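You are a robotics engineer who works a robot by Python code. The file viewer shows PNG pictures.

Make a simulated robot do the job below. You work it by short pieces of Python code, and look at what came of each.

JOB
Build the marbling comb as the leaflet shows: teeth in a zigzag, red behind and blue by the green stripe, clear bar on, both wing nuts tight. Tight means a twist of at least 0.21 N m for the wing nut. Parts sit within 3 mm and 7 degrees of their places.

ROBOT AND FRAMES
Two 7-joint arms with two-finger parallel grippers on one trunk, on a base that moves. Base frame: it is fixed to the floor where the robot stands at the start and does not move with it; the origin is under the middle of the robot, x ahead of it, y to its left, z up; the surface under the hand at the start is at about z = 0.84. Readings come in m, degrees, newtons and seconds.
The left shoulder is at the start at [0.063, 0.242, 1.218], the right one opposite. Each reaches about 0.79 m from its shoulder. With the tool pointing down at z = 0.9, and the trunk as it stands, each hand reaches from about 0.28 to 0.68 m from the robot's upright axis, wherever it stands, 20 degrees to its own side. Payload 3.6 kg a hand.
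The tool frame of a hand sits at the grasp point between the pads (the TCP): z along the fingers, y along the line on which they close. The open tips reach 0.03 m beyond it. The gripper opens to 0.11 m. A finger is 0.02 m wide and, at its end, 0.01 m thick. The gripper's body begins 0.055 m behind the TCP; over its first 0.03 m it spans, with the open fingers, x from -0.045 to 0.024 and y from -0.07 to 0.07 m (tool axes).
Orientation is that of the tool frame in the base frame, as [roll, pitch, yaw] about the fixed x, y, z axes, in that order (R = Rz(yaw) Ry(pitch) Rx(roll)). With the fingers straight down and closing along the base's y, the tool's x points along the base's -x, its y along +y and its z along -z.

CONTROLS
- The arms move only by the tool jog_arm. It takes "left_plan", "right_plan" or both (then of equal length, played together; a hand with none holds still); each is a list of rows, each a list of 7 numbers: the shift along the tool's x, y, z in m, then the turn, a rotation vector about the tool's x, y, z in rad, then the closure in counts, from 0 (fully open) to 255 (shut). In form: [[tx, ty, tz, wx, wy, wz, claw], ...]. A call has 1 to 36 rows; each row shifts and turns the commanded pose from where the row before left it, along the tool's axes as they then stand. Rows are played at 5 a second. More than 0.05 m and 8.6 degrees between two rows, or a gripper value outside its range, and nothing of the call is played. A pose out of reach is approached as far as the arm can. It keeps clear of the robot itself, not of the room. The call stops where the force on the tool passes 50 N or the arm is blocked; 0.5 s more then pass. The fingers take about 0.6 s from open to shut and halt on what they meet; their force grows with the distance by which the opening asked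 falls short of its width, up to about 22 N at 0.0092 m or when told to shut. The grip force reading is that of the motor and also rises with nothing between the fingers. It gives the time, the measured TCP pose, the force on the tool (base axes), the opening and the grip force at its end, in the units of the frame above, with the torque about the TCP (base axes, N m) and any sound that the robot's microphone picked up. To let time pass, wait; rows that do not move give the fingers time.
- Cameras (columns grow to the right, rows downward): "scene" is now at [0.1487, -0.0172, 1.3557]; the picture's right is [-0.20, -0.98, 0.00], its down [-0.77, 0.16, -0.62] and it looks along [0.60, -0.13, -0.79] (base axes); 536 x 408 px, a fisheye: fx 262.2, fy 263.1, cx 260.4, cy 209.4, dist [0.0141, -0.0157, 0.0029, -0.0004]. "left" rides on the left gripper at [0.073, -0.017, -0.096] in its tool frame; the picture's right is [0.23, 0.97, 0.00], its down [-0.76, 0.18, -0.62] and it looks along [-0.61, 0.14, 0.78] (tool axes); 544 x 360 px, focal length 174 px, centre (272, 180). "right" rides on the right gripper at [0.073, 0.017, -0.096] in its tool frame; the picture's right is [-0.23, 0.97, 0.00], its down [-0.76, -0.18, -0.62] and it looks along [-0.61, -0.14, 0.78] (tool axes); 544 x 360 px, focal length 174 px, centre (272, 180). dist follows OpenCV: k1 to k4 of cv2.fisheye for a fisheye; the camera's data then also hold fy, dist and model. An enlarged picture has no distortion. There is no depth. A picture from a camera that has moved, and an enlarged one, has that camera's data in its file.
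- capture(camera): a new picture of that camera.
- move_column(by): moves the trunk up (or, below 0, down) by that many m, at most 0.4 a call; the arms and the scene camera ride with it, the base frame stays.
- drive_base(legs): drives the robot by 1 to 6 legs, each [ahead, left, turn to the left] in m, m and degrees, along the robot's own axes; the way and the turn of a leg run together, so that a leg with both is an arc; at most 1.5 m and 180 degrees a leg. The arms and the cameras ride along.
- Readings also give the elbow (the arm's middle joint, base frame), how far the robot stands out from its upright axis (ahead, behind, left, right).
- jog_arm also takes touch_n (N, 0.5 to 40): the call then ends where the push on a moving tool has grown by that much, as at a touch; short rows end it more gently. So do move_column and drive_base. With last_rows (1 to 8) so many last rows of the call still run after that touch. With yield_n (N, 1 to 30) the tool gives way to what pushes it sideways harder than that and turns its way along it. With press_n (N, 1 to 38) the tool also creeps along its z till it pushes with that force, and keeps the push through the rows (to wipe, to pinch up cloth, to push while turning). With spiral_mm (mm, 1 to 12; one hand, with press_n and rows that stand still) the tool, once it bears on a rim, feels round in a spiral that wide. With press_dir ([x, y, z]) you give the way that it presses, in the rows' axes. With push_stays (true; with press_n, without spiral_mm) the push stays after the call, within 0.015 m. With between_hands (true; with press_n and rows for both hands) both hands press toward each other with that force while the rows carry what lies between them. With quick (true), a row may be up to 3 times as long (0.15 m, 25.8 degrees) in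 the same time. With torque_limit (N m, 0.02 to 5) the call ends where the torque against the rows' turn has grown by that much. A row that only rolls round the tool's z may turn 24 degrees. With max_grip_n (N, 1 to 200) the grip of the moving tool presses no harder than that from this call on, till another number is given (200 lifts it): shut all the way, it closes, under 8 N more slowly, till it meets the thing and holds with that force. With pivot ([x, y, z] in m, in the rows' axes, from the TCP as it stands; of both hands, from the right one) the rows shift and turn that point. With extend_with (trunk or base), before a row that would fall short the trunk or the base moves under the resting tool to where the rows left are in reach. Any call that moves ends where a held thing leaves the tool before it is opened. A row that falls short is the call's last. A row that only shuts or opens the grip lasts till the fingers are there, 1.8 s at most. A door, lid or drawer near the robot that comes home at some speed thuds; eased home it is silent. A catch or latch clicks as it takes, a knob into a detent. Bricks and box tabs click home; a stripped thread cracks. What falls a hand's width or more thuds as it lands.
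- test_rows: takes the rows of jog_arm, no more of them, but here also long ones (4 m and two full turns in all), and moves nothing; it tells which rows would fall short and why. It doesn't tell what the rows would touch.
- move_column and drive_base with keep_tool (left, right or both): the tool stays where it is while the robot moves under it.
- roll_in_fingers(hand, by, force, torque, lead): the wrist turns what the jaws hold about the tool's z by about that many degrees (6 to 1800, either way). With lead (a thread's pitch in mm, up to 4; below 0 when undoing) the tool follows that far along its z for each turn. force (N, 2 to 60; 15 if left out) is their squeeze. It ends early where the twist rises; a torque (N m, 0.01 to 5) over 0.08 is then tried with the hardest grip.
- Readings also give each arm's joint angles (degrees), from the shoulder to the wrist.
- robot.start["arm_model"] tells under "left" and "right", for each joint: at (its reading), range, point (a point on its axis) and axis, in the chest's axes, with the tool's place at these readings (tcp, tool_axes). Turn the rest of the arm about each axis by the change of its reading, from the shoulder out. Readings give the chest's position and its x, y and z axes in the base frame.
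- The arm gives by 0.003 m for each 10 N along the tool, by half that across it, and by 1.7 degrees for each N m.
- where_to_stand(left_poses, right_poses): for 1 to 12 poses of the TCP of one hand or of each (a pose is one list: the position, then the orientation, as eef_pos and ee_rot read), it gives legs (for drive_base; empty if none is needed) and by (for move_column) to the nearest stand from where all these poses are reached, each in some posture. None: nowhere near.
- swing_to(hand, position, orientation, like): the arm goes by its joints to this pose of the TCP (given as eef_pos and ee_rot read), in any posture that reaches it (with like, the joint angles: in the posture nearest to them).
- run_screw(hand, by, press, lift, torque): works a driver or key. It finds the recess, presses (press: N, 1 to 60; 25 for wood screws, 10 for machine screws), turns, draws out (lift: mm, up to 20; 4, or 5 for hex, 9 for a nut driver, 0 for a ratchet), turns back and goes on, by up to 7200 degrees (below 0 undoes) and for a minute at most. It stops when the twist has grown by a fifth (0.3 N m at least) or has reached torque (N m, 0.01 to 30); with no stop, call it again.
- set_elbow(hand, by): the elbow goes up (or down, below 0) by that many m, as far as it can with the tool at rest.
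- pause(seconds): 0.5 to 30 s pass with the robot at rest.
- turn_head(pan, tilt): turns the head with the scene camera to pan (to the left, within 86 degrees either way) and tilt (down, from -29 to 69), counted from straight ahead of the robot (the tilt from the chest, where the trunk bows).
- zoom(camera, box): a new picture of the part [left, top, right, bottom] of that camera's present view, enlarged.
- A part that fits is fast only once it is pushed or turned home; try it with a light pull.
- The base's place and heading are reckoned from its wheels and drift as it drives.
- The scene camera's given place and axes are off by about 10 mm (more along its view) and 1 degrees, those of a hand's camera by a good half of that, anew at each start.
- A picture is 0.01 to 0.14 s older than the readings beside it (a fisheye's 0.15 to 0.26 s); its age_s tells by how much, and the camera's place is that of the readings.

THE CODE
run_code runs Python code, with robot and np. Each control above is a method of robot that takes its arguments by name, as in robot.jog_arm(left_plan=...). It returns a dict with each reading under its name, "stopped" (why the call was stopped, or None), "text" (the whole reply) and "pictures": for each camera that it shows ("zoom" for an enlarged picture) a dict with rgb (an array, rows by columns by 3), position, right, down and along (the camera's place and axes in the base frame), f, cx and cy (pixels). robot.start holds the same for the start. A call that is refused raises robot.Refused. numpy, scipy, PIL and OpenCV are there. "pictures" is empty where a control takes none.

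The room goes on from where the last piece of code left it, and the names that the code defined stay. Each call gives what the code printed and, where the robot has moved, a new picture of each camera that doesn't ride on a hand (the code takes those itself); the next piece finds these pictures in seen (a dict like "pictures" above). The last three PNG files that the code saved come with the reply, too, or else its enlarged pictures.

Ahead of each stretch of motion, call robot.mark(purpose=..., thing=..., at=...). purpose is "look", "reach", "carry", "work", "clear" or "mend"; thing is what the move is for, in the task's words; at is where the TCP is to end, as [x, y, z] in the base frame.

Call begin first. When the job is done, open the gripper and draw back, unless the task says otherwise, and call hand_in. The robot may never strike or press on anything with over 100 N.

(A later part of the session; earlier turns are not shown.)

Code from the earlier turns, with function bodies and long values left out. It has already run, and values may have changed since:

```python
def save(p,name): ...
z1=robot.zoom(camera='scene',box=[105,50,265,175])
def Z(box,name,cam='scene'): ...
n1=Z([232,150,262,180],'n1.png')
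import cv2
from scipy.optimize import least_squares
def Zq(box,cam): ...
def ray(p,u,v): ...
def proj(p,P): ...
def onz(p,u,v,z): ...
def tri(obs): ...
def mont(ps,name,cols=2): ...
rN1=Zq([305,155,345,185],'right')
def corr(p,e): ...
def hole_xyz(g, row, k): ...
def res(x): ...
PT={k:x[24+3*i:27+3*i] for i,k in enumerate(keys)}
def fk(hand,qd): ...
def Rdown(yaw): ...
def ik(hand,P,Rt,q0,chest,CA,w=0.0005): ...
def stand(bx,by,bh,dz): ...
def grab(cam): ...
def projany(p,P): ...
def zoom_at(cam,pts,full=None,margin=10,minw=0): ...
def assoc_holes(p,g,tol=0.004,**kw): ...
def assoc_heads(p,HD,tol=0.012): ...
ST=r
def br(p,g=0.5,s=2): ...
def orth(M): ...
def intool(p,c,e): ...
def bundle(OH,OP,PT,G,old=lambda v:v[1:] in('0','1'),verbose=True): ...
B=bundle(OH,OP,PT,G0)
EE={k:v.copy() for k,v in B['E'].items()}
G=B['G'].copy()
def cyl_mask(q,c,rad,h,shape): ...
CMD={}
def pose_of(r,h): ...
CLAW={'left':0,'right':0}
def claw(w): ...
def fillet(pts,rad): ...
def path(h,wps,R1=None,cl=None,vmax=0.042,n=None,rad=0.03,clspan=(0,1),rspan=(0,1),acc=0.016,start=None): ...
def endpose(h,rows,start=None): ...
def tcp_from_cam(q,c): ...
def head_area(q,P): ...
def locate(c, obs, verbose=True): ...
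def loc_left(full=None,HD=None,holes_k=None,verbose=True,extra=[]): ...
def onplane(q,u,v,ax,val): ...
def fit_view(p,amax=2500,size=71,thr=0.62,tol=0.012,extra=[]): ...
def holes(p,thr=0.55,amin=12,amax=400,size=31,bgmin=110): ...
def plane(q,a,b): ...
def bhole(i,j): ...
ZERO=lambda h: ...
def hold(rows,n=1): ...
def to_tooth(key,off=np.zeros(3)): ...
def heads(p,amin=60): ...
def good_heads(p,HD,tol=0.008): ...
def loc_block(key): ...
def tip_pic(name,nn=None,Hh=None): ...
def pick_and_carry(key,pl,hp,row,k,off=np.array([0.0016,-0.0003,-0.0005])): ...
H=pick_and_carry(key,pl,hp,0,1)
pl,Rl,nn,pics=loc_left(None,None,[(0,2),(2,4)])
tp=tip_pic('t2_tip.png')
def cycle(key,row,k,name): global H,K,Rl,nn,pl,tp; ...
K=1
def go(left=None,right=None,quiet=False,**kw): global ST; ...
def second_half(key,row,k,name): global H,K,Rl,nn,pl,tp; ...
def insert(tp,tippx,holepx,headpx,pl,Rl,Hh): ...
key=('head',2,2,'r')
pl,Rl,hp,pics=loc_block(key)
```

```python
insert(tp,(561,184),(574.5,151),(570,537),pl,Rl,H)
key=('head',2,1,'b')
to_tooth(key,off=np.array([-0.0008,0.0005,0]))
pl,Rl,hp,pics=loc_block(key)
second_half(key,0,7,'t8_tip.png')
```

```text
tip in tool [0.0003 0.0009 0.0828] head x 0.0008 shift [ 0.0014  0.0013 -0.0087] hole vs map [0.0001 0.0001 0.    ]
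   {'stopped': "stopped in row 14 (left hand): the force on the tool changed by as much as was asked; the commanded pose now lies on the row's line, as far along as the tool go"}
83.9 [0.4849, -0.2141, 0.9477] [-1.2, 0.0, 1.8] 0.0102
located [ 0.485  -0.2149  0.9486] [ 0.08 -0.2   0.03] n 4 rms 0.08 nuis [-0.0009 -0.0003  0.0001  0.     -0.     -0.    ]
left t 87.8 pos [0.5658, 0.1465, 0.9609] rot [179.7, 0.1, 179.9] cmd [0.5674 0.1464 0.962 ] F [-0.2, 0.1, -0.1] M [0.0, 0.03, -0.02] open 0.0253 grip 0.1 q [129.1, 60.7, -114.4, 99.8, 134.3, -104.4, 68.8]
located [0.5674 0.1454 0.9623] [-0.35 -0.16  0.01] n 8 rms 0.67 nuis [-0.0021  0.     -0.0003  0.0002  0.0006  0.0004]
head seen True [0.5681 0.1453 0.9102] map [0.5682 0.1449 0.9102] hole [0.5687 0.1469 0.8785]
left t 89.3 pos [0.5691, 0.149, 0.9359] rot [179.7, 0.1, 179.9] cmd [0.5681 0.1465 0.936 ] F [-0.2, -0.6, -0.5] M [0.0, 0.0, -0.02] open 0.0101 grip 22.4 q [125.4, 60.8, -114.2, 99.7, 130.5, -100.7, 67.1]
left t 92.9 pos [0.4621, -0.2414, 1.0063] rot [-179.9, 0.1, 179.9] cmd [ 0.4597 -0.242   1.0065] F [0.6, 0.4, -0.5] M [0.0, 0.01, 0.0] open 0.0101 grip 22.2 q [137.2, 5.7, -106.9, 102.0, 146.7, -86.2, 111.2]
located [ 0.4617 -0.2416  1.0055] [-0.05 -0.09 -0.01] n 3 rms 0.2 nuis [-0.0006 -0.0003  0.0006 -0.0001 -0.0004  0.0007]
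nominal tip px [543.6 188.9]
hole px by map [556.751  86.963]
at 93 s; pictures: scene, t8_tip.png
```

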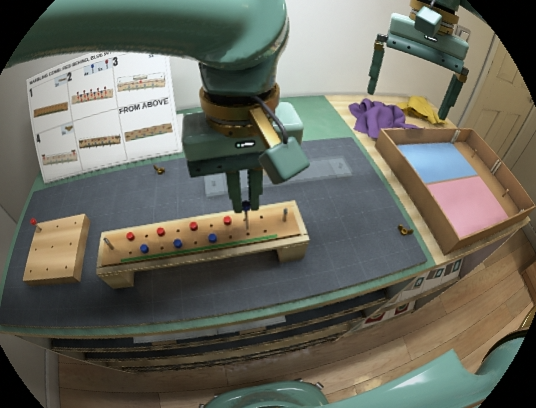

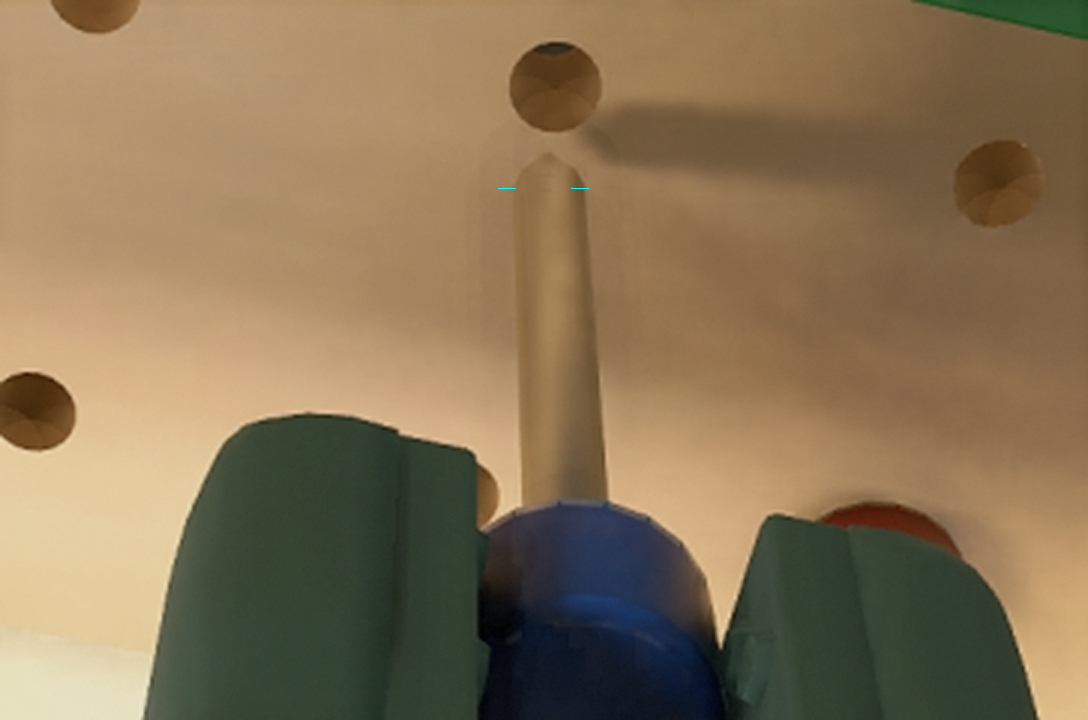

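```python
insert(tp,(550,160),(555.5,87),(580,502),pl,Rl,H)
key=('head',2,0,'r')
to_tooth(key,off=np.array([-0.0008,0.0005,0]))
pl,Rl,hp,pics=loc_block(key)
second_half(key,1,8,'t9_tip.png')
```

```text
tip in tool [ 0.0015 -0.      0.0828] head x 0.0024 shift [-0.0016  0.     -0.0065] hole vs map [ 0.     -0.0001 -0.    ]
   {'stopped': "stopped in row 14 (left hand): the force on the tool changed by as much as was asked; the commanded pose now lies on the row's line, as far along as the tool go"}
96.5 [0.4601, -0.241, 0.948] [1.2, -0.4, 1.3] 0.0101
located [ 0.4604 -0.2411  0.9482] [ 0.04 -0.17  0.04] n 3 rms 0.15 nuis [-0.0009 -0.0009 -0.      0.0001 -0.0001 -0.0001]
left t 100.6 pos [0.5655, 0.1968, 0.9612] rot [-179.8, 0.1, 179.9] cmd [0.566  0.1972 0.962 ] F [0.2, -0.1, 0.5] M [-0.03, -0.03, -0.03] open 0.0262 grip 0.1 q [130.3, 65.1, -116.2, 95.4, 134.3, -105.8, 60.8]
located [0.566  0.1966 0.9621] [ 0.17 -0.2   0.07] n 6 rms 0.17 nuis [-0.0019 -0.0002 -0.0002  0.      0.0001 -0.0005]
head seen False [0.5668 0.1965 0.9095] map [0.5668 0.1965 0.9095] hole [0.5683 0.1969 0.8785]
left t 102.0 pos [0.5667, 0.1961, 0.9363] rot [-179.8, 0.1, 179.9] cmd [0.5668 0.1968 0.936 ] F [-0.5, -0.4, 0.5] M [-0.02, 0.0, 0.03] open 0.0103 grip 22.7 q [126.6, 65.3, -116.0, 95.7, 130.6, -101.7, 59.2]
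left t 105.8 pos [0.4849, -0.2672, 1.0059] rot [-179.9, 0.1, 179.9] cmd [ 0.4858 -0.2678  1.0065] F [-0.1, -0.5, -0.4] M [-0.01, 0.0, 0.01] open 0.0103 grip 22.1 q [137.1, 0.3, -108.5, 92.5, 149.8, -87.2, 106.7]
located [ 0.4851 -0.2677  1.0068] [-0.   -0.1   0.02] n 2 rms 0.28 nuis [-0.0014 -0.0004 -0.0003  0.0001  0.0001 -0.0006]
nominal tip px [543.6 188.9]
hole px by map [551.9887 126.6657]
at 106 s; pictures: scene, t9_tip.png
```

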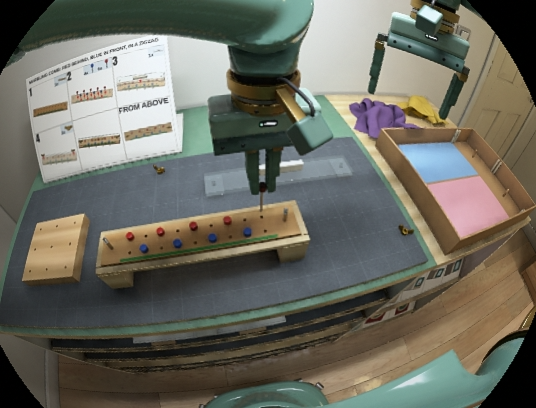

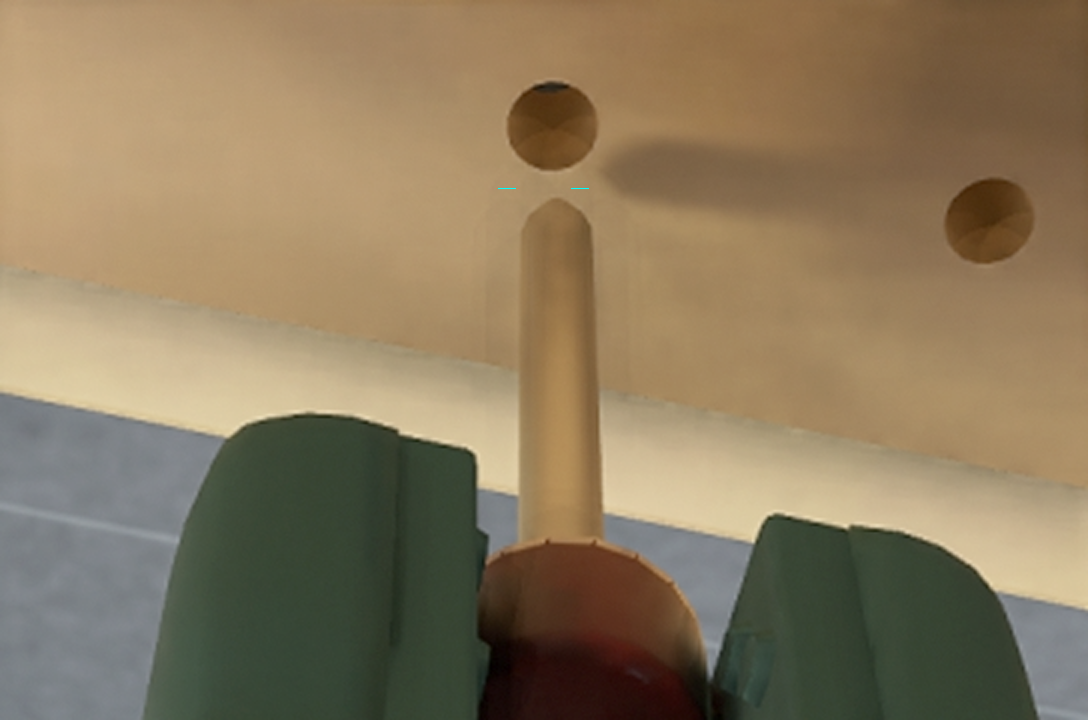

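```python
Lb=grab('left'); nb=nn.copy()
bL=np.array([0.62,-0.1982,0.87]); bR=np.array([0.622,-0.472,0.87]); bC=(bL+bR)/2
lbar=[zoom_at('left',[P+[-0.03,-0.03,0],P+[0.03,0.03,0]],Lb,6) for P in (bL,bR)]+[zoom_at('left',[bC+[0,0.05,0],bC+[0,-0.05,0.02]],Lb,10)]
lst=zoom_at('left',[PT['studR'],PT['studR']-[0,0,0.028]],Lb,16)
p2=insert(tp,(557,205),(552,126),(572,540),pl,Rl,H)
Sb=grab('scene')
sbar=[zoom_at('scene',[P+[-0.03,-0.03,0],P+[0.03,0.03,0]],Sb,4) for P in (bL,bR)]
mont(lbar+[lst]+sbar,'bar1.png',3)
```

```text
tip in tool [-0.0009  0.001   0.0828] head x 0.0007 shift [-0.0013 -0.0005 -0.0078] hole vs map [-0. -0. -0.]
   {'stopped': "stopped in row 14 (left hand): the force on the tool changed by as much as was asked; the commanded pose now lies on the row's line, as far along as the tool go"}
109.2 [0.4849, -0.2668, 0.9473] [-0.2, 0.2, -0.9] 0.0103
Traceback (most recent call last):
  File "code43", line 6, in <module>
    p2=insert(tp,(557,205),(552,126),(572,540),pl,Rl,H)
  File "code40", line 14, in insert
    p2,R2,n2,pics=loc_left(None,None,[(max(0,K-3),min(8,K+3))]); CMD['left']=(p2,Rdown(0))
                  ~~~~~~~~^^^^^^^^^^^^^^^^^^^^^^^^^^^^^^^^^^^^^
  File "code22", line 15, in loc_left
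    return locate('l',obs,verbose)+(pics,)
           ~~~~~~^^^^^^^^^^^^^^^^^
  File "code20", line 23, in locate
    p,R_=tcp_from_cam(corr(obs[0][0],EE[c]+S.x),c)
                           ~~~^^^
IndexError: list index out of range
at 109 s; pictures: scene, 247_zoom.png, 248_zoom.png, 251_zoom.png
```

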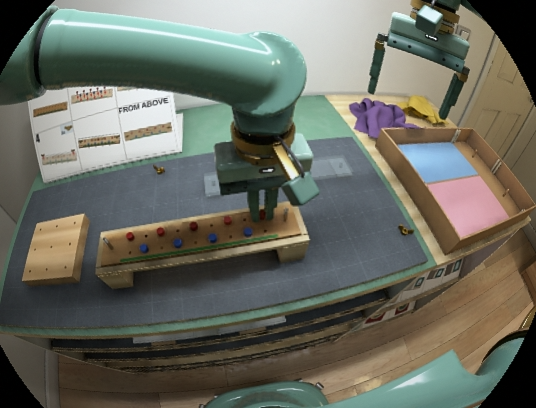

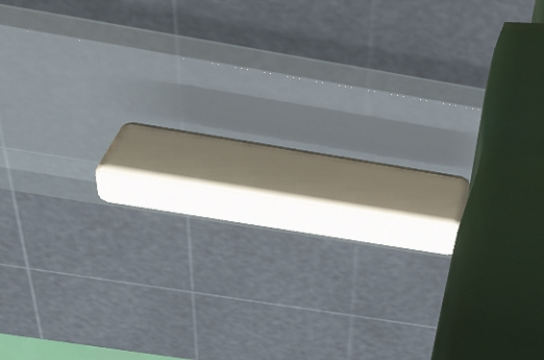

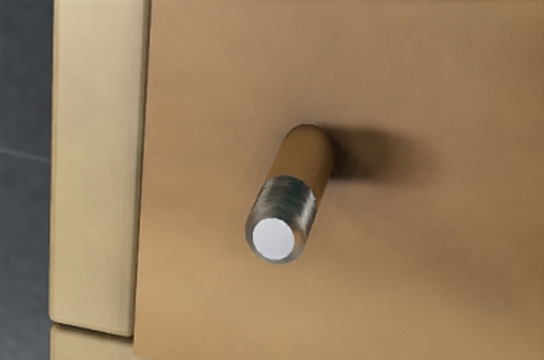

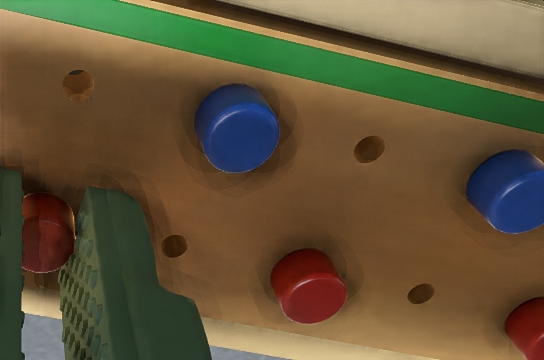

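```python
CMD['left']=(np.array([0.485,-0.267,0.948]),Rdown(0))
Sb=grab('scene'); Rb=grab('right')
sbar=[zoom_at('scene',[P+[-0.025,-0.025,0],P+[0.025,0.025,0]],Sb,2) for P in (bL,bR)]
sn=[zoom_at('scene',[PT[k]],Sb,14) for k in ('nut1','nut2')]
rn=zoom_at('right',[PT['nut2']],Rb,20); rb=zoom_at('right',[bR+[-0.025,-0.025,0],bR+[0.025,0.025,0]],Rb,4)
mont(lbar[:2]+[rb]+sbar+[Rb],'bar1.png',3); mont(sn+[rn],'nut1.png',3)
```

```text
at 109 s; pictures: bar1.png, nut1.png
```

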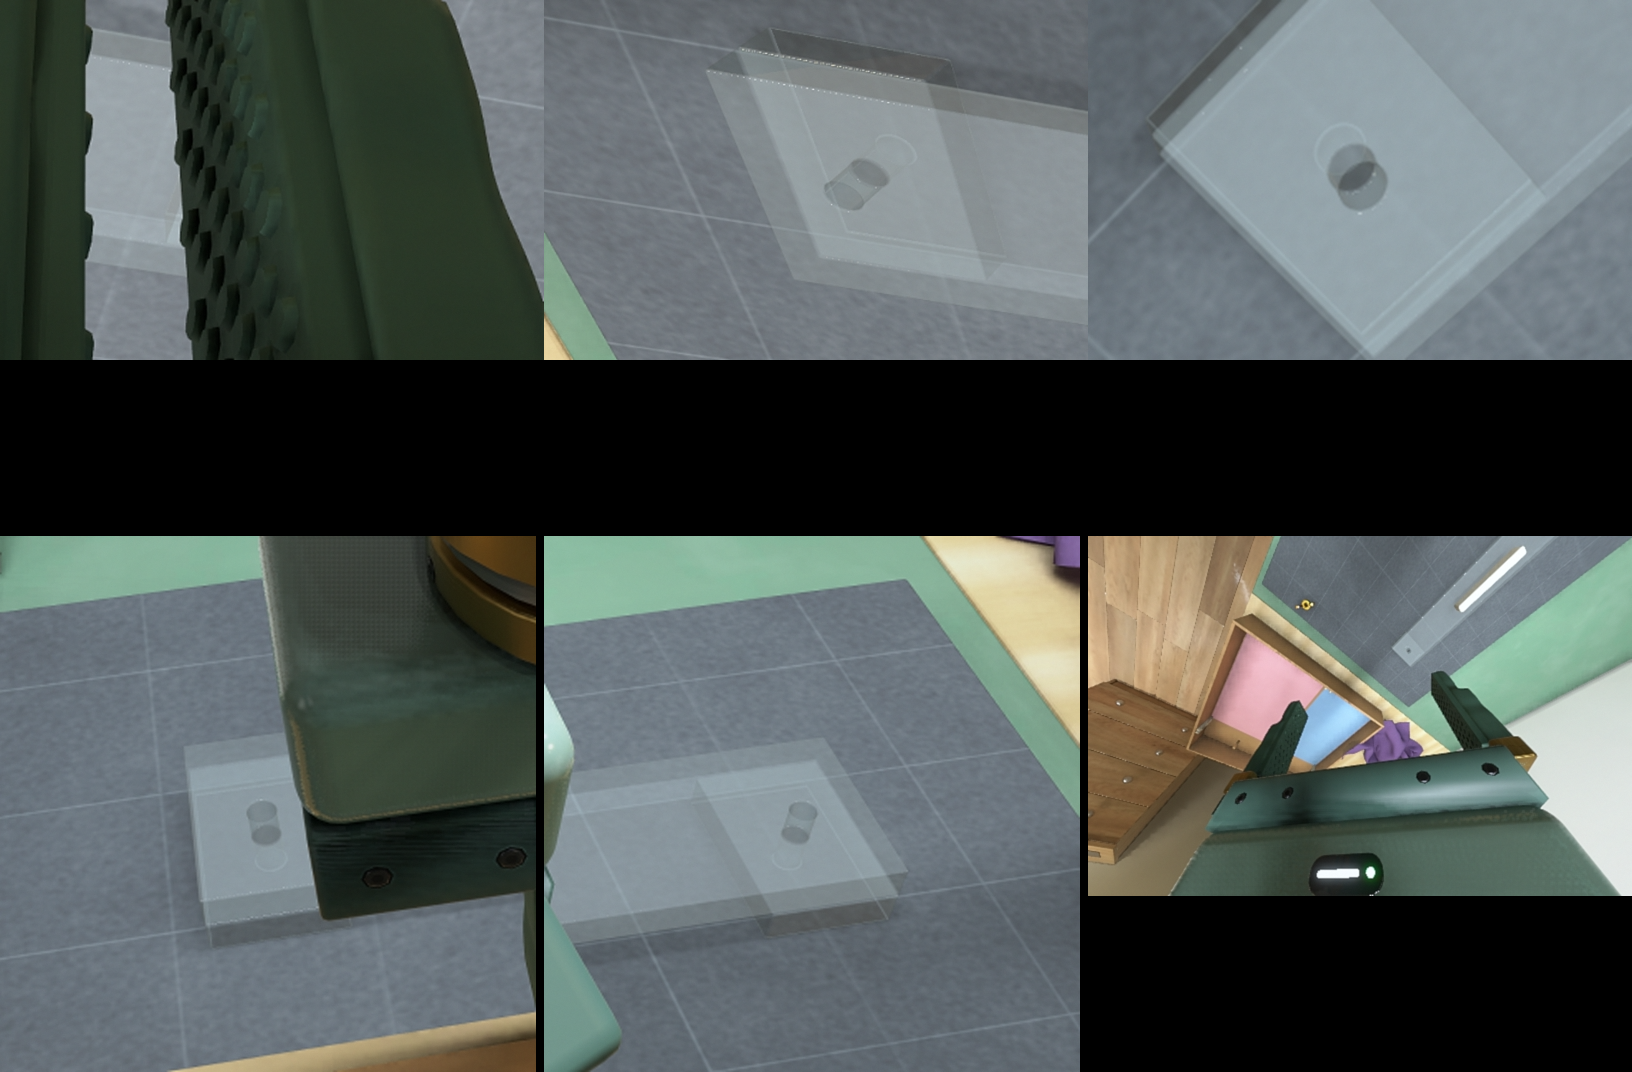

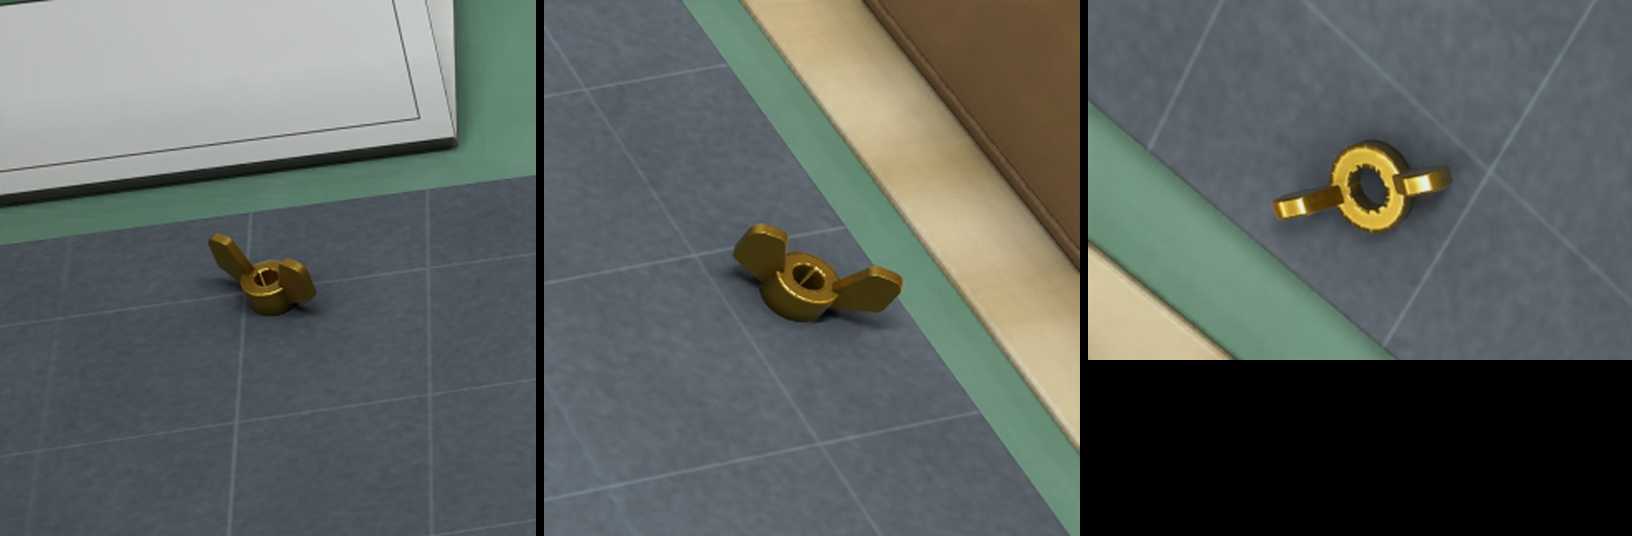

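```python
USED={(1,k):'r' for k in (0,2,4,6,8)}; USED.update({(0,k):'b' for k in (1,3,5,7)})
def view_nuis(pics,extra=[],verbose=True,sig=(0.002,0.002),thr=0.68):
    c=pics[0]['cam']; obs=list(extra)
    for p in pics:
        q=corr(p,EE[c])
        for u,v,a in holes(p,thr=thr,amin=30,amax=2500,size=71,bgmin=70):
            P=onz(q,u,v,G[2]); best=min(((np.linalg.norm(P-hole_xyz(G,r_,k)),r_,k) for r_ in (0,1) for k in range(9) if (r_,k) not in USED))
            an=np.linspace(0,2*np.pi,48); A=cv2.contourArea(proj(q,P+0.0025*np.stack([np.cos(an),np.sin(an),0*an],1)).astype(np.float32))
            if best[0]<0.008 and 0.8<a/A<1.2: obs.append((p,hole_xyz(G,best[1],best[2]),u,v))
    def res(n): return np.concatenate([n[:3]/sig[0],n[3:]/sig[1]]+[(proj(corr(p,EE[c]+n),P)-[u,v])/0.6 for p,P,u,v in obs])
    S=least_squares(res,np.zeros(6),x_scale=0.001,loss='soft_l1',f_scale=2.)
    if verbose: print('view',c,len(obs),np.sqrt(np.mean(S.fun[6:]**2)).round(2) if obs else None,S.x)
    return S.x
sc=[zoom_at('scene',[hole_xyz(G,a,b) for a in(0,1) for b in ks],Sb,8) for ks in((0,4),(4,8))]
ns=view_nuis(sc)
qS=lambda p:corr(p,EE['s']+ns); qR=lambda p:corr(p,EE['r']); qL=lambda p:corr(p,EE['l']+nb)
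for nm,a,b,c in (('R top',(801-544,812-536),(843-544,196),(1361-1088,187)),('R mid',(795-544,833-536),(871-544,174),(1352-1088,168)),('R low',(787-544,859-536),(895-544,150),(1340-1088,149))):
    print(nm,tri([(qS(sbar[1]),*a),(qL(lbar[1]),*b),(qR(rb),*c)]))
for nm,a,z in (('L top',(262,809-536),0.8695),('L mid',(265,834-536),0.8615),('L low',(270,861-536),0.8525)): print(nm,onz(qS(sbar[0]),*a,z))
print('nut2 hub',tri([(qS(sn[1]),808-544,277),(qR(rn),1369-1088,187)]))
print('nut2 wingA top',tri([(qS(sn[1]),765-544,229),(qR(rn),1432-1088,180)]))
print('nut2 wingB top',tri([(qS(sn[1]),882-544,272),(qR(rn),1297-1088,208)]))
print('nut2 tipA',tri([(qS(sn[1]),744-544,237),(qR(rn),1449-1088,176)]),'tipB',tri([(qS(sn[1]),900-544,283),(qR(rn),1275-1088,211)]))
q0=B['cam']('s',n1,'s0'); q1=B['cam']('r',rN1,'r0')
print('nut1 hub',tri([(qS(sn[0]),265,277),(q0,268,268),(q1,262,177)]))
print('nut1 wingA',tri([(qS(sn[0]),219,238),(q0,237,239),(q1,308,570-360)]),'B',tri([(qS(sn[0]),292,262),(q0,298,257),(q1,228,541-360)]))
lf=B['cam']('s',z1['pictures']['zoom'],'s0')
zl=zoom_at('scene',[[0.77,-0.14,0.85],[0.85,-0.14,1.1]],Sb,12); zt_=zoom_at('scene',[[0.40,-0.62,0.85],[0.55,-0.62,0.92],PT['nut2']],Sb,12); zr_=zoom_at('right',[[0.40,-0.62,0.85],[0.55,-0.62,0.92],PT['nut2']],Rb,12)
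zh=zoom_at('right',[bC+[0,0.05,0],bC+[0,-0.05,0.02]],Rb,10)
mont([zl,zt_,zr_,zh,lbar[2]],'m1.png',3)
```

```text
view s 6 0.4 [ 0.0014 -0.0012  0.0007  0.0002  0.0007 -0.0004]
R top (array([ 0.6221, -0.4717,  0.8701]), [np.float64(0.7), np.float64(0.3), np.float64(0.4)])
R mid (array([ 0.622 , -0.4714,  0.8621]), [np.float64(0.6), np.float64(0.4), np.float64(0.3)])
R low (array([ 0.6217, -0.4715,  0.853 ]), [np.float64(0.4), np.float64(0.3), np.float64(0.2)])
L top [ 0.6225 -0.1981  0.8695]
L mid [ 0.6213 -0.1976  0.8615]
L low [ 0.6202 -0.1976  0.8525]
nut2 hub (array([ 0.4383, -0.5375,  0.8608]), [np.float64(0.0), np.float64(0.0)])
nut2 wingA top (array([ 0.4472, -0.5269,  0.8704]), [np.float64(0.4), np.float64(0.4)])
nut2 wingB top (array([ 0.4316, -0.5463,  0.8702]), [np.float64(0.1), np.float64(0.1)])
nut2 tipA (array([ 0.4487, -0.5254,  0.8654]), [np.float64(0.3), np.float64(0.3)]) tipB (array([ 0.4288, -0.5497,  0.869 ]), [np.float64(0.2), np.float64(0.2)])
nut1 hub (array([ 0.6947, -0.0797,  0.8618]), [np.float64(0.6), np.float64(0.1), np.float64(0.6)])
nut1 wingA (array([ 0.7017, -0.07  ,  0.8712]), [np.float64(0.3), np.float64(0.2), np.float64(0.4)]) B (array([ 0.6869, -0.0902,  0.8719]), [np.float64(0.4), np.float64(0.6), np.float64(1.0)])
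at 109 s; pictures: m1.png
```

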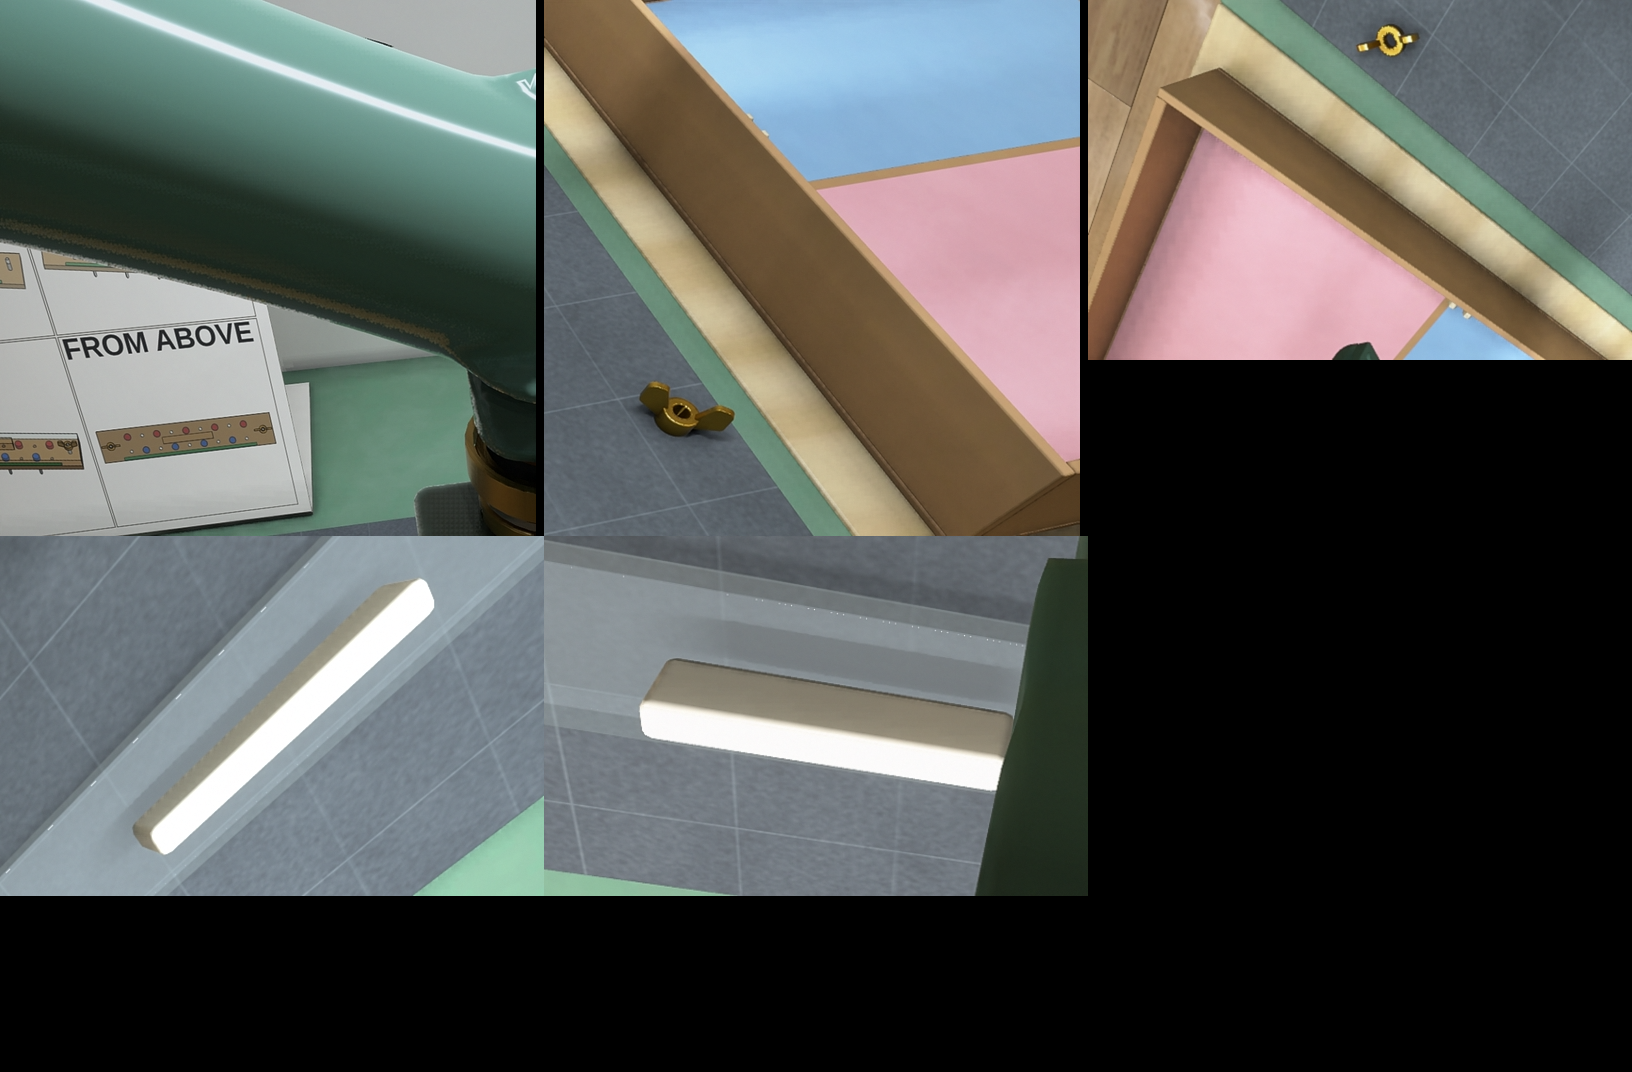

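```python
print('handle top R-end near',tri([(qR(zh),152,838-536),(qL(lbar[2]),641-544,703-536)]))
print('handle top R-end far',tri([(qR(zh),166,853-536),(qL(lbar[2]),644-544,737-536)]))
print('handle base R-end near',tri([(qR(zh),132,828-536),(qL(lbar[2]),671-544,658-536)]))
for z in (0.886,0.888,0.89): print(z,[onz(qR(zh),u,v-536,z) for u,v in((422,577),(435,606))])
print('tray corner top',tri([(qS(zt_),1066-544,475),(qR(zr_),1160-1088,92)]),'low',onz(qR(zr_),1220-1088,69,0.846),onz(qR(zr_),1620-1088,358,0.846))
print('leaflet foot',onz(qS(zl),312,512,0.85),onz(lf,520,430,0.85))
for u,v in ((486,135),(49,167)):
    print('top corner',onplane(lf,u,v,1,onz(lf,520,430,0.85)[1] if u>300 else onz(lf,149,479,0.85)[1]))
print(ST['chest position'],ST['right_eef_pos'],ST['right_ee_rot'],ST['right_joint angles'],CMD['right'][0])
```

```text
handle top R-end near (array([ 0.6179, -0.3796,  0.8885]), [np.float64(0.4), np.float64(0.4)])
handle top R-end far (array([ 0.6254, -0.3788,  0.8915]), [np.float64(0.4), np.float64(0.4)])
handle base R-end near (array([ 0.6171, -0.3789,  0.8713]), [np.float64(0.1), np.float64(0.1)])
0.886 [array([ 0.6173, -0.2892,  0.886 ]), array([ 0.6275, -0.2889,  0.886 ])]
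0.888 [array([ 0.6165, -0.2902,  0.888 ]), array([ 0.6265, -0.2899,  0.888 ])]
0.89 [array([ 0.6156, -0.2912,  0.89  ]), array([ 0.6256, -0.2909,  0.89  ])]
tray corner top (array([ 0.3699, -0.6214,  0.8986]), [np.float64(0.2), np.float64(0.2)]) low [ 0.3717 -0.6172  0.846 ] [ 0.6811 -0.6068  0.846 ]
leaflet foot [ 0.7586 -0.1283  0.85  ] [ 0.7603 -0.1285  0.85  ]
top corner [ 0.942  -0.1285  1.0967]
top corner [0.9062 0.2892 1.1086]
[0.1334, -0.2094, 1.1034] [0.5385, -0.5071, 1.1022] [-179.9, 0.1, 145.0] [139.0, 54.0, -101.9, 99.0, -114.3, 130.5, -146.8] [ 0.54 -0.51  1.1 ]
at 109 s; pictures: none, as the robot has not moved
```

```python
N1=np.array([0.6950,-0.0798,0.8608]); N2=np.array([0.4383,-0.5375,0.8608]); HB=np.array([0.6211,-0.3348,0.89]); YB=-90+0.38
p0=CMD['left'][0]
CMD['right']=(np.array([0.5385,-0.507,1.1018]),Rdown(-35))
CLAW['left']=claw(0.021)
lrows=path('left',[[p0[0],p0[1],1.0],[N1[0],N1[1],1.0],[N1[0],N1[1],0.917]],Rdown(-36.2),claw(0.044),rad=[0.035,0.06],clspan=(0.25,0.7),rspan=(0.15,0.9),acc=0.014,n=14)
rrows=ZERO('right')*2+path('right',[[HB[0],HB[1],1.0],[HB[0],HB[1],0.937]],Rdown(YB),claw(0.03),rad=0.05,n=12,clspan=(0.1,0.8),rspan=(0,0.95),acc=0.012)
for i in range(len(lrows)): print(endpose('left',lrows[:i+1])[0],endpose('right',rrows[:i+1])[0])
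t=robot.test_rows(left_plan=lrows,right_plan=rrows); print(t['text'])
if 'every row' in t['text']:
    robot.mark(purpose='clear',thing='red tooth',at=[float(p0[0]),float(p0[1]),0.99])
    go([[0,0,0,0,0,0,claw(0.021)]],quiet=True)
    robot.mark(purpose='reach',thing='clear bar and wing nut',at=[float(HB[0]),float(HB[1]),0.903])
    go(hold(lrows),hold(rrows))
    Lc=grab('left'); Rc=grab('right'); Sc=grab('scene')
    ln=zoom_at('left',[N1],Lc,26); rh=zoom_at('right',[HB+[0,0.05,-0.02],HB+[0,-0.05,0]],Rc,10); re=zoom_at('right',[bR+[-0.025,-0.02,0],bR+[0.025,0.02,0]],Rc,4)
    mont([Lc,Rc,ln,rh,re],'m2.png',2)
```

```text
[ 0.485  -0.267   0.9559] [ 0.5385 -0.507   1.1018]
[ 0.4856 -0.2664  0.9749] [ 0.5385 -0.507   1.1018]
[ 0.499  -0.2545  0.9974] [ 0.5408 -0.5021  1.0989]
[ 0.5239 -0.2323  1.    ] [ 0.5465 -0.4903  1.0919]
[ 0.549  -0.2099  1.    ] [ 0.5555 -0.4715  1.0808]
[ 0.5742 -0.1875  1.    ] [ 0.5672 -0.4472  1.0664]
[ 0.5993 -0.1651  1.    ] [ 0.5789 -0.4229  1.0521]
[ 0.6244 -0.1427  1.    ] [ 0.5905 -0.3985  1.0377]
[ 0.6496 -0.1203  1.    ] [ 0.6022 -0.3742  1.0233]
[ 0.6741 -0.0985  0.9939] [ 0.6126 -0.3524  1.0047]
[ 0.6911 -0.0833  0.9702] [ 0.6192 -0.3387  0.9785]
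[ 0.695  -0.0798  0.9417] [ 0.621  -0.335   0.9562]
[ 0.695  -0.0798  0.9237] [ 0.6211 -0.3348  0.9422]
[ 0.695  -0.0798  0.917 ] [ 0.6211 -0.3348  0.937 ]
every row is in reach
left t 113.6 pos [0.6958, -0.0769, 0.9162] rot [-180.0, 0.2, 143.8] cmd [ 0.695  -0.0798  0.917 ] F [0.1, 0.5, 1.1] M [0.0, 0.02, -0.01] open 0.0434 grip 0.0 q [109.8, 15.8, -101.3, 58.0, 132.1, -102.3, 36.8]
right t 113.6 pos [0.6223, -0.335, 0.9362] rot [179.8, 0.0, 90.4] cmd [ 0.6211 -0.3348  0.937 ] F [-0.5, -1.1, -0.1] M [0.0, 0.0, 0.0] open 0.03 grip 0.1 q [107.8, 26.6, -91.2, 84.8, -122.3, 110.9, -68.2]
at 114 s; pictures: scene, m2.png
```

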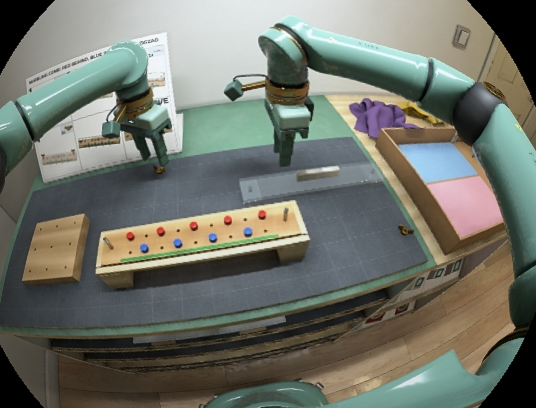

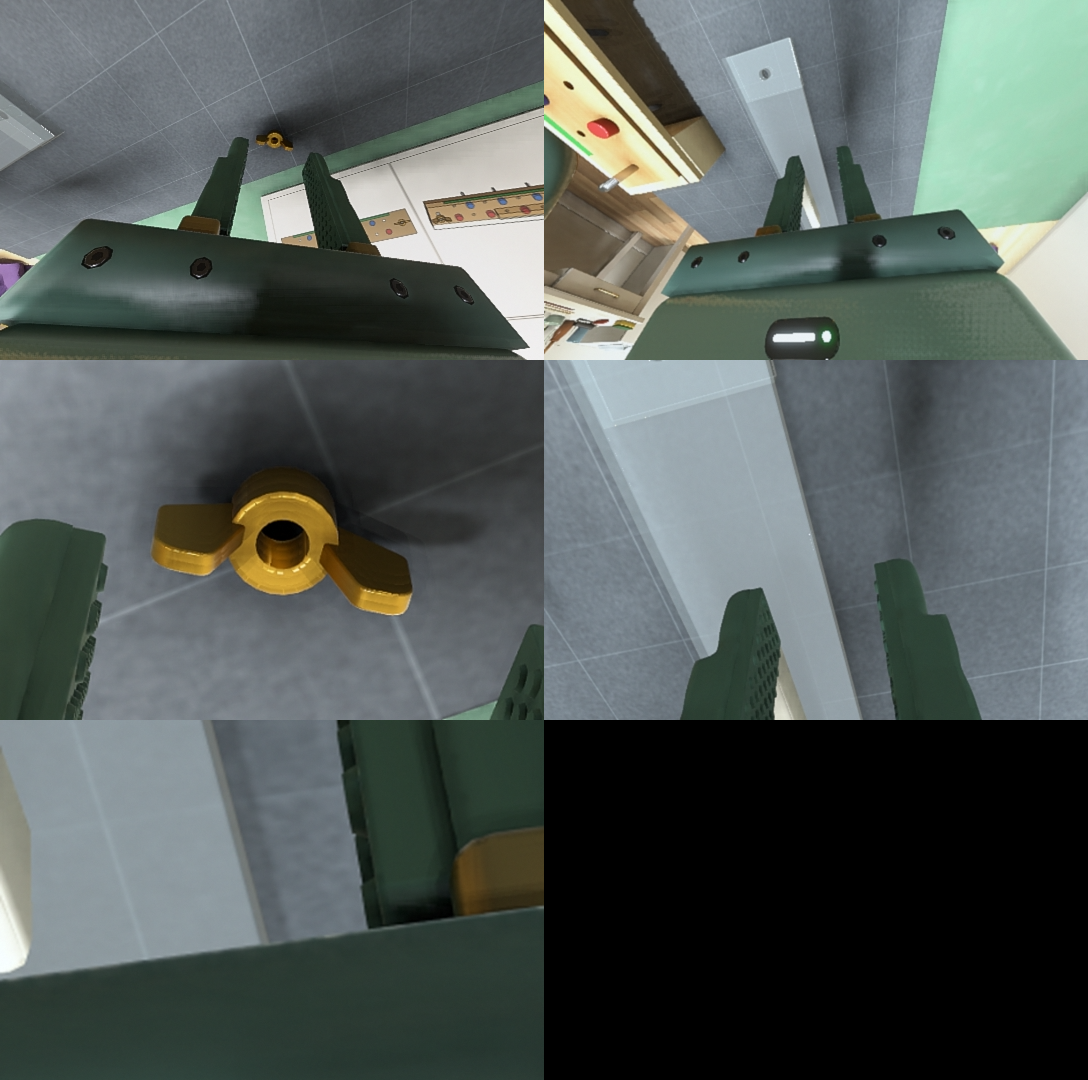

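```python
print(ST['text'])
sc=[zoom_at('scene',[hole_xyz(G,a,b) for a in(0,1) for b in ks],Sc,14) for ks in((0,4),(4,8))]
ns=view_nuis(sc)
sb=[Zq([232,168,277,208],'scene'),Zq([350,155,395,195],'scene'),Zq([290,150,350,195],'scene')]
for p in sb: p['cam']='s'
rl=Zq([175,30,265,110],'right'); rl['cam']='r'
rc_=Zq([0,70,110,200],'right'); rc_['cam']='r'
mont(sb+[rl,rc_,sc[1]],'m3.png',3)
```

```text
clock: 113.6
left_eef_pos: [0.6958, -0.0769, 0.9162]
left_ee_rot: [-180.0, 0.2, 143.8]
left_ft_force: [0.1, 0.5, 1.1]
left_moment: [0.0, 0.02, -0.01]
left_opening: 0.0434
left_grasp_force: 0.0
left_joint angles: [109.8, 15.8, -101.3, 58.0, 132.1, -102.3, 36.8]
left_elbow: [0.4604, 0.0936, 1.1254]
right_eef_pos: [0.6223, -0.335, 0.9362]
right_ee_rot: [179.8, 0.0, 90.4]
right_ft_force: [-0.5, -1.1, -0.1]
right_moment: [0.0, 0.0, 0.0]
right_opening: 0.03
right_grasp_force: 0.1
right_joint angles: [107.8, 26.6, -91.2, 84.8, -122.3, 110.9, -68.2]
right_elbow: [0.4421, -0.5657, 1.1181]
left joints allow a turn about the tool's z of: [220.0, -150.0]
right joints allow a turn about the tool's z of: [260.0, -110.0]
trunk travel left (down, up): [-0.216, 0.547]
robot x, y, heading: [0.0489, -0.2077, 0.3]
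stands out: [0.7, 0.305, 0.372, 0.42]
chest position: [0.1337, -0.2092, 1.1034]
chest axes: [[0.9723, 0.001, -0.2338], [-0.001, 1.0, 0.0], [0.2338, 0.0002, 0.9723]]
head pan, tilt: [-11.8, 51.9]
view s 10 0.11 [ 0.0013 -0.0009  0.0006  0.0003  0.0006 -0.0004]
at 114 s; pictures: m3.png
```

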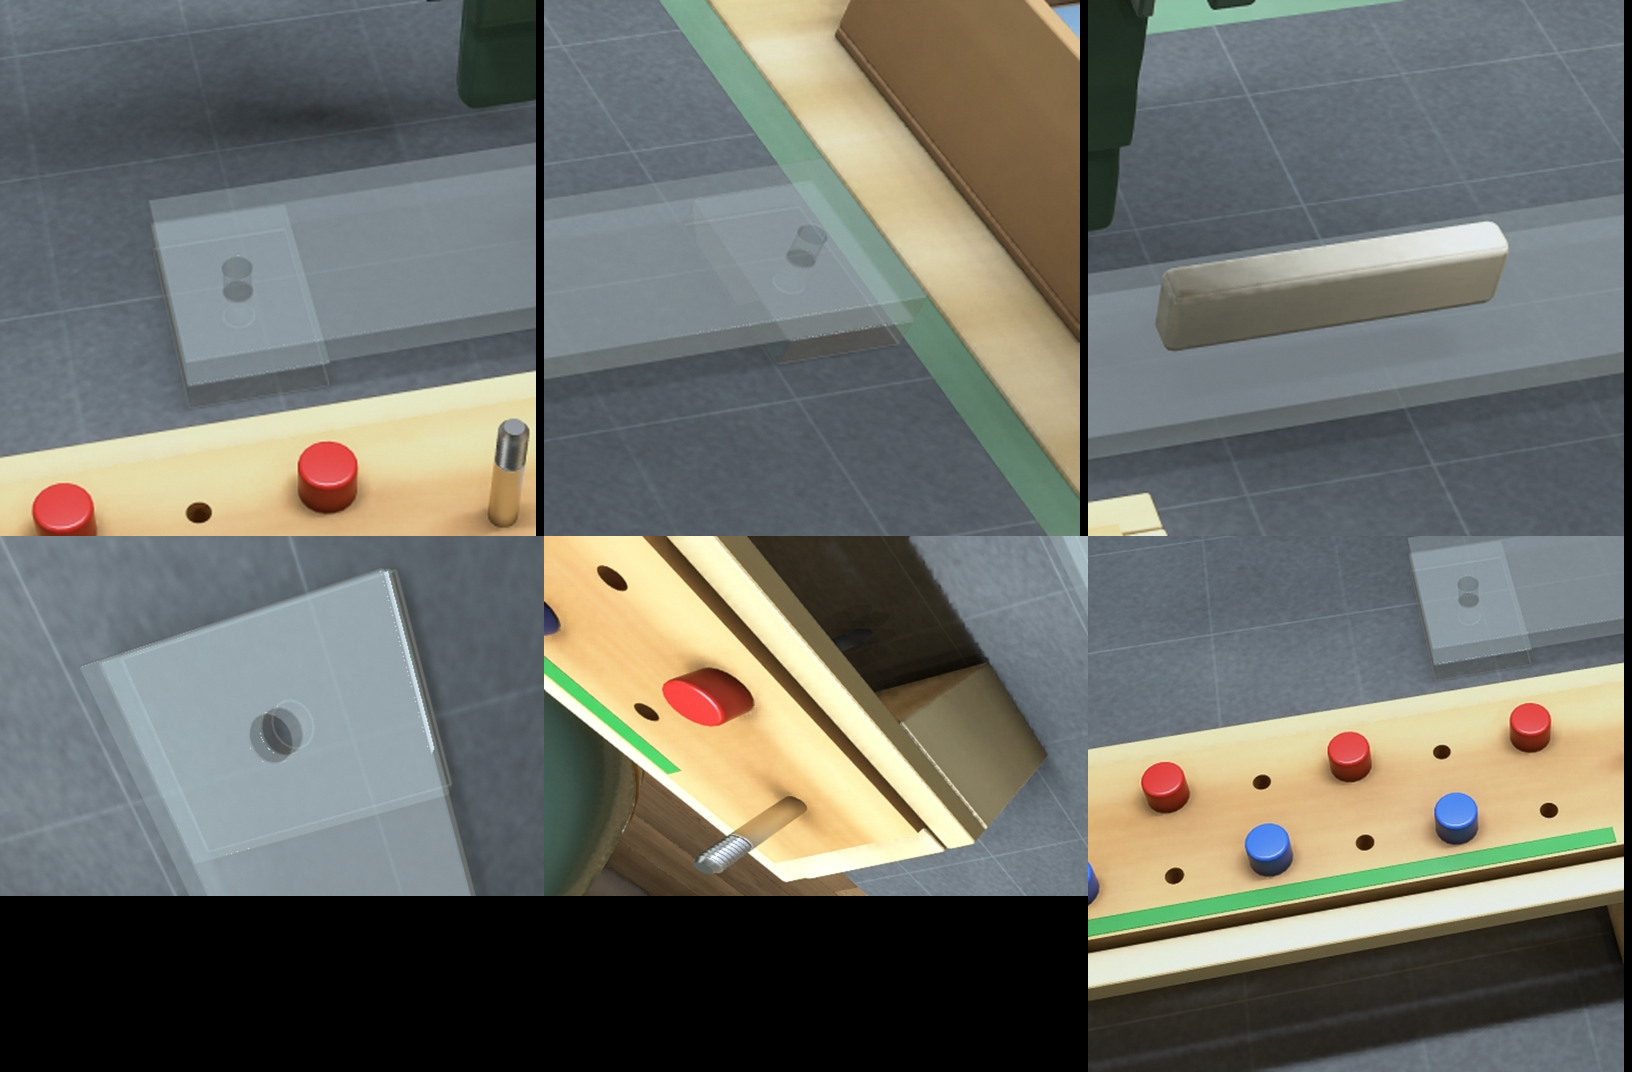

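```python
for nm,p,pts in (('L',sb[0],((237,268),(238,291),(239,317))),('R',sb[1],((811-544,235),(801-544,257),(789-544,281)))):
    print(nm,[onz(qS(p),u,v,z) for (u,v),z in zip(pts,(0.870,0.862,0.853))])
ex=[(rc_,hole_xyz(G,1,7),612-544,578-536),(rc_,hole_xyz(G,0,8),646-544,712-536)]
def nuis_pts(c,obs,sig=(0.001,0.0015),s=1.0):
    def res(n): return np.concatenate([n[:3]/sig[0],n[3:]/sig[1]]+[(proj(corr(p,EE[c]+n),P)-[u,v])/s for p,P,u,v in obs])
    S=least_squares(res,np.zeros(6),x_scale=0.001); print('nuis',S.x,'res',S.fun[6:].round(1)); return S.x
nr=nuis_pts('r',ex); qR=lambda p:corr(p,EE['r']+nr)
print('right tcp',tcp_from_cam(qR(rl),'r')[0])
print('L by right',[onz(qR(rl),u,v-536,z) for (u,v),z in zip(((272,739),(281,733),(290,725)),(0.870,0.862,0.853))])
print('tri',tri([(qR(rl),272,739-536),(qS(sb[0]),237,268)]))
print('handle',[onz(qS(sb[2]),u-1088,v,z) for u,v,z in((1172,349,0.87),(1490,302,0.87),(1165,270,0.89),(1494,222,0.89))])
# nut 1 in the left tool frame
ql=corr(ln,EE['l']); pt,Rt=tcp_from_cam(ql,'l'); print('left tcp by cam',pt)
for nm,u,v,z in (('hub',283,544-360,0.8608),('wingL top',185,571-360,0.8705),('wingR top',385,610-360,0.8705),('tipL',152,540-360,0.866),('tipR',412,585-360,0.866)):
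    P=onz(ql,u,v,z); print(nm,P,Rt.T@(P-pt))
sn1=zoom_at('scene',[N1],Sc,14); mont([br(ln,0.8),br(sn1,0.8)],'m4.png',1)
```

```text
L [array([ 0.5906, -0.2663,  0.87  ]), array([ 0.5901, -0.2663,  0.862 ]), array([ 0.5893, -0.2661,  0.853 ])]
R [array([ 0.5935, -0.5394,  0.87  ]), array([ 0.5934, -0.5396,  0.862 ]), array([ 0.5935, -0.5395,  0.853 ])]
nuis [ 0.0004 -0.0001  0.0008 -0.      0.0004  0.0001] res [ 0.   0.2  0.1 -0.2]
right tcp [ 0.6221 -0.3347  0.937 ]
L by right [array([ 0.5904, -0.2667,  0.87  ]), array([ 0.5902, -0.2667,  0.862 ]), array([ 0.5899, -0.2664,  0.853 ])]
tri (array([ 0.5905, -0.2665,  0.8701]), [np.float64(0.2), np.float64(0.2)])
handle [array([ 0.5886, -0.3613,  0.87  ]), array([ 0.5886, -0.4475,  0.87  ]), array([ 0.597 , -0.3596,  0.89  ]), array([ 0.5975, -0.4471,  0.89  ])]
left tcp by cam [ 0.6966 -0.0776  0.9177]
hub [ 0.6957 -0.0791  0.8608] [ 0.0001 -0.0017  0.0569]
wingL top [ 0.6899 -0.0893  0.8705] [-0.0013 -0.0134  0.0472]
wingR top [ 0.7042 -0.0693  0.8705] [-0.001   0.0112  0.0473]
tipL [ 0.6866 -0.0924  0.866 ] [-0.0004 -0.0178  0.0517]
tipR [ 0.7047 -0.0656  0.866 ] [0.0008 0.0145 0.0517]
at 114 s; pictures: none, as the robot has not moved
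```

```python
HB=np.array([0.5918,-0.4030,0.89]); YB=-90+0.67
CMD['right']=(np.array([0.6221,-0.3347,0.937]),CMD['right'][1])
CMD['left']=(pt,Rdown(-36.2))
tl=pt+Rt@np.array([-0.0003,-0.0016,0.0]); 
rrows=path('right',[[HB[0],HB[1],0.937],[HB[0],HB[1],0.924]],Rdown(YB),rad=0.02,n=5,acc=0.01)
lrows=path('left',[[tl[0],tl[1],0.905],[tl[0],tl[1],0.8868]],Rdown(-35),claw(0.042),rad=0.01,n=5,acc=0.01)
robot.mark(purpose='reach',thing='clear bar and wing nut',at=[float(HB[0]),float(HB[1]),0.903])
go(hold(lrows),hold(rrows))
Lc=grab('left'); Rc=grab('right'); Sc=grab('scene')
ln=zoom_at('left',[N1],Lc,34); rh=zoom_at('right',[HB+[0,0.05,-0.02],HB+[0,-0.05,0]],Rc,10)
mont([ln,rh,Rc],'m5.png',2)
```

```text
left t 115.3 pos [0.6967, -0.0817, 0.8848] rot [-179.9, 0.1, 145.1] cmd [ 0.6959 -0.0791  0.8868] F [0.3, -0.1, 0.2] M [0.0, 0.0, 0.01] open 0.0426 grip 0.1 q [107.7, 15.1, -103.6, 57.8, 130.0, -97.7, 36.2]
right t 115.3 pos [0.5876, -0.4037, 0.9255] rot [179.9, 0.1, 90.8] cmd [ 0.5918 -0.403   0.924 ] F [-0.9, 0.2, -0.2] M [0.03, -0.01, -0.02] open 0.03 grip 0.1 q [106.8, 40.3, -91.1, 98.1, -123.4, 110.6, -68.8]
at 115 s; pictures: scene, m5.png
```

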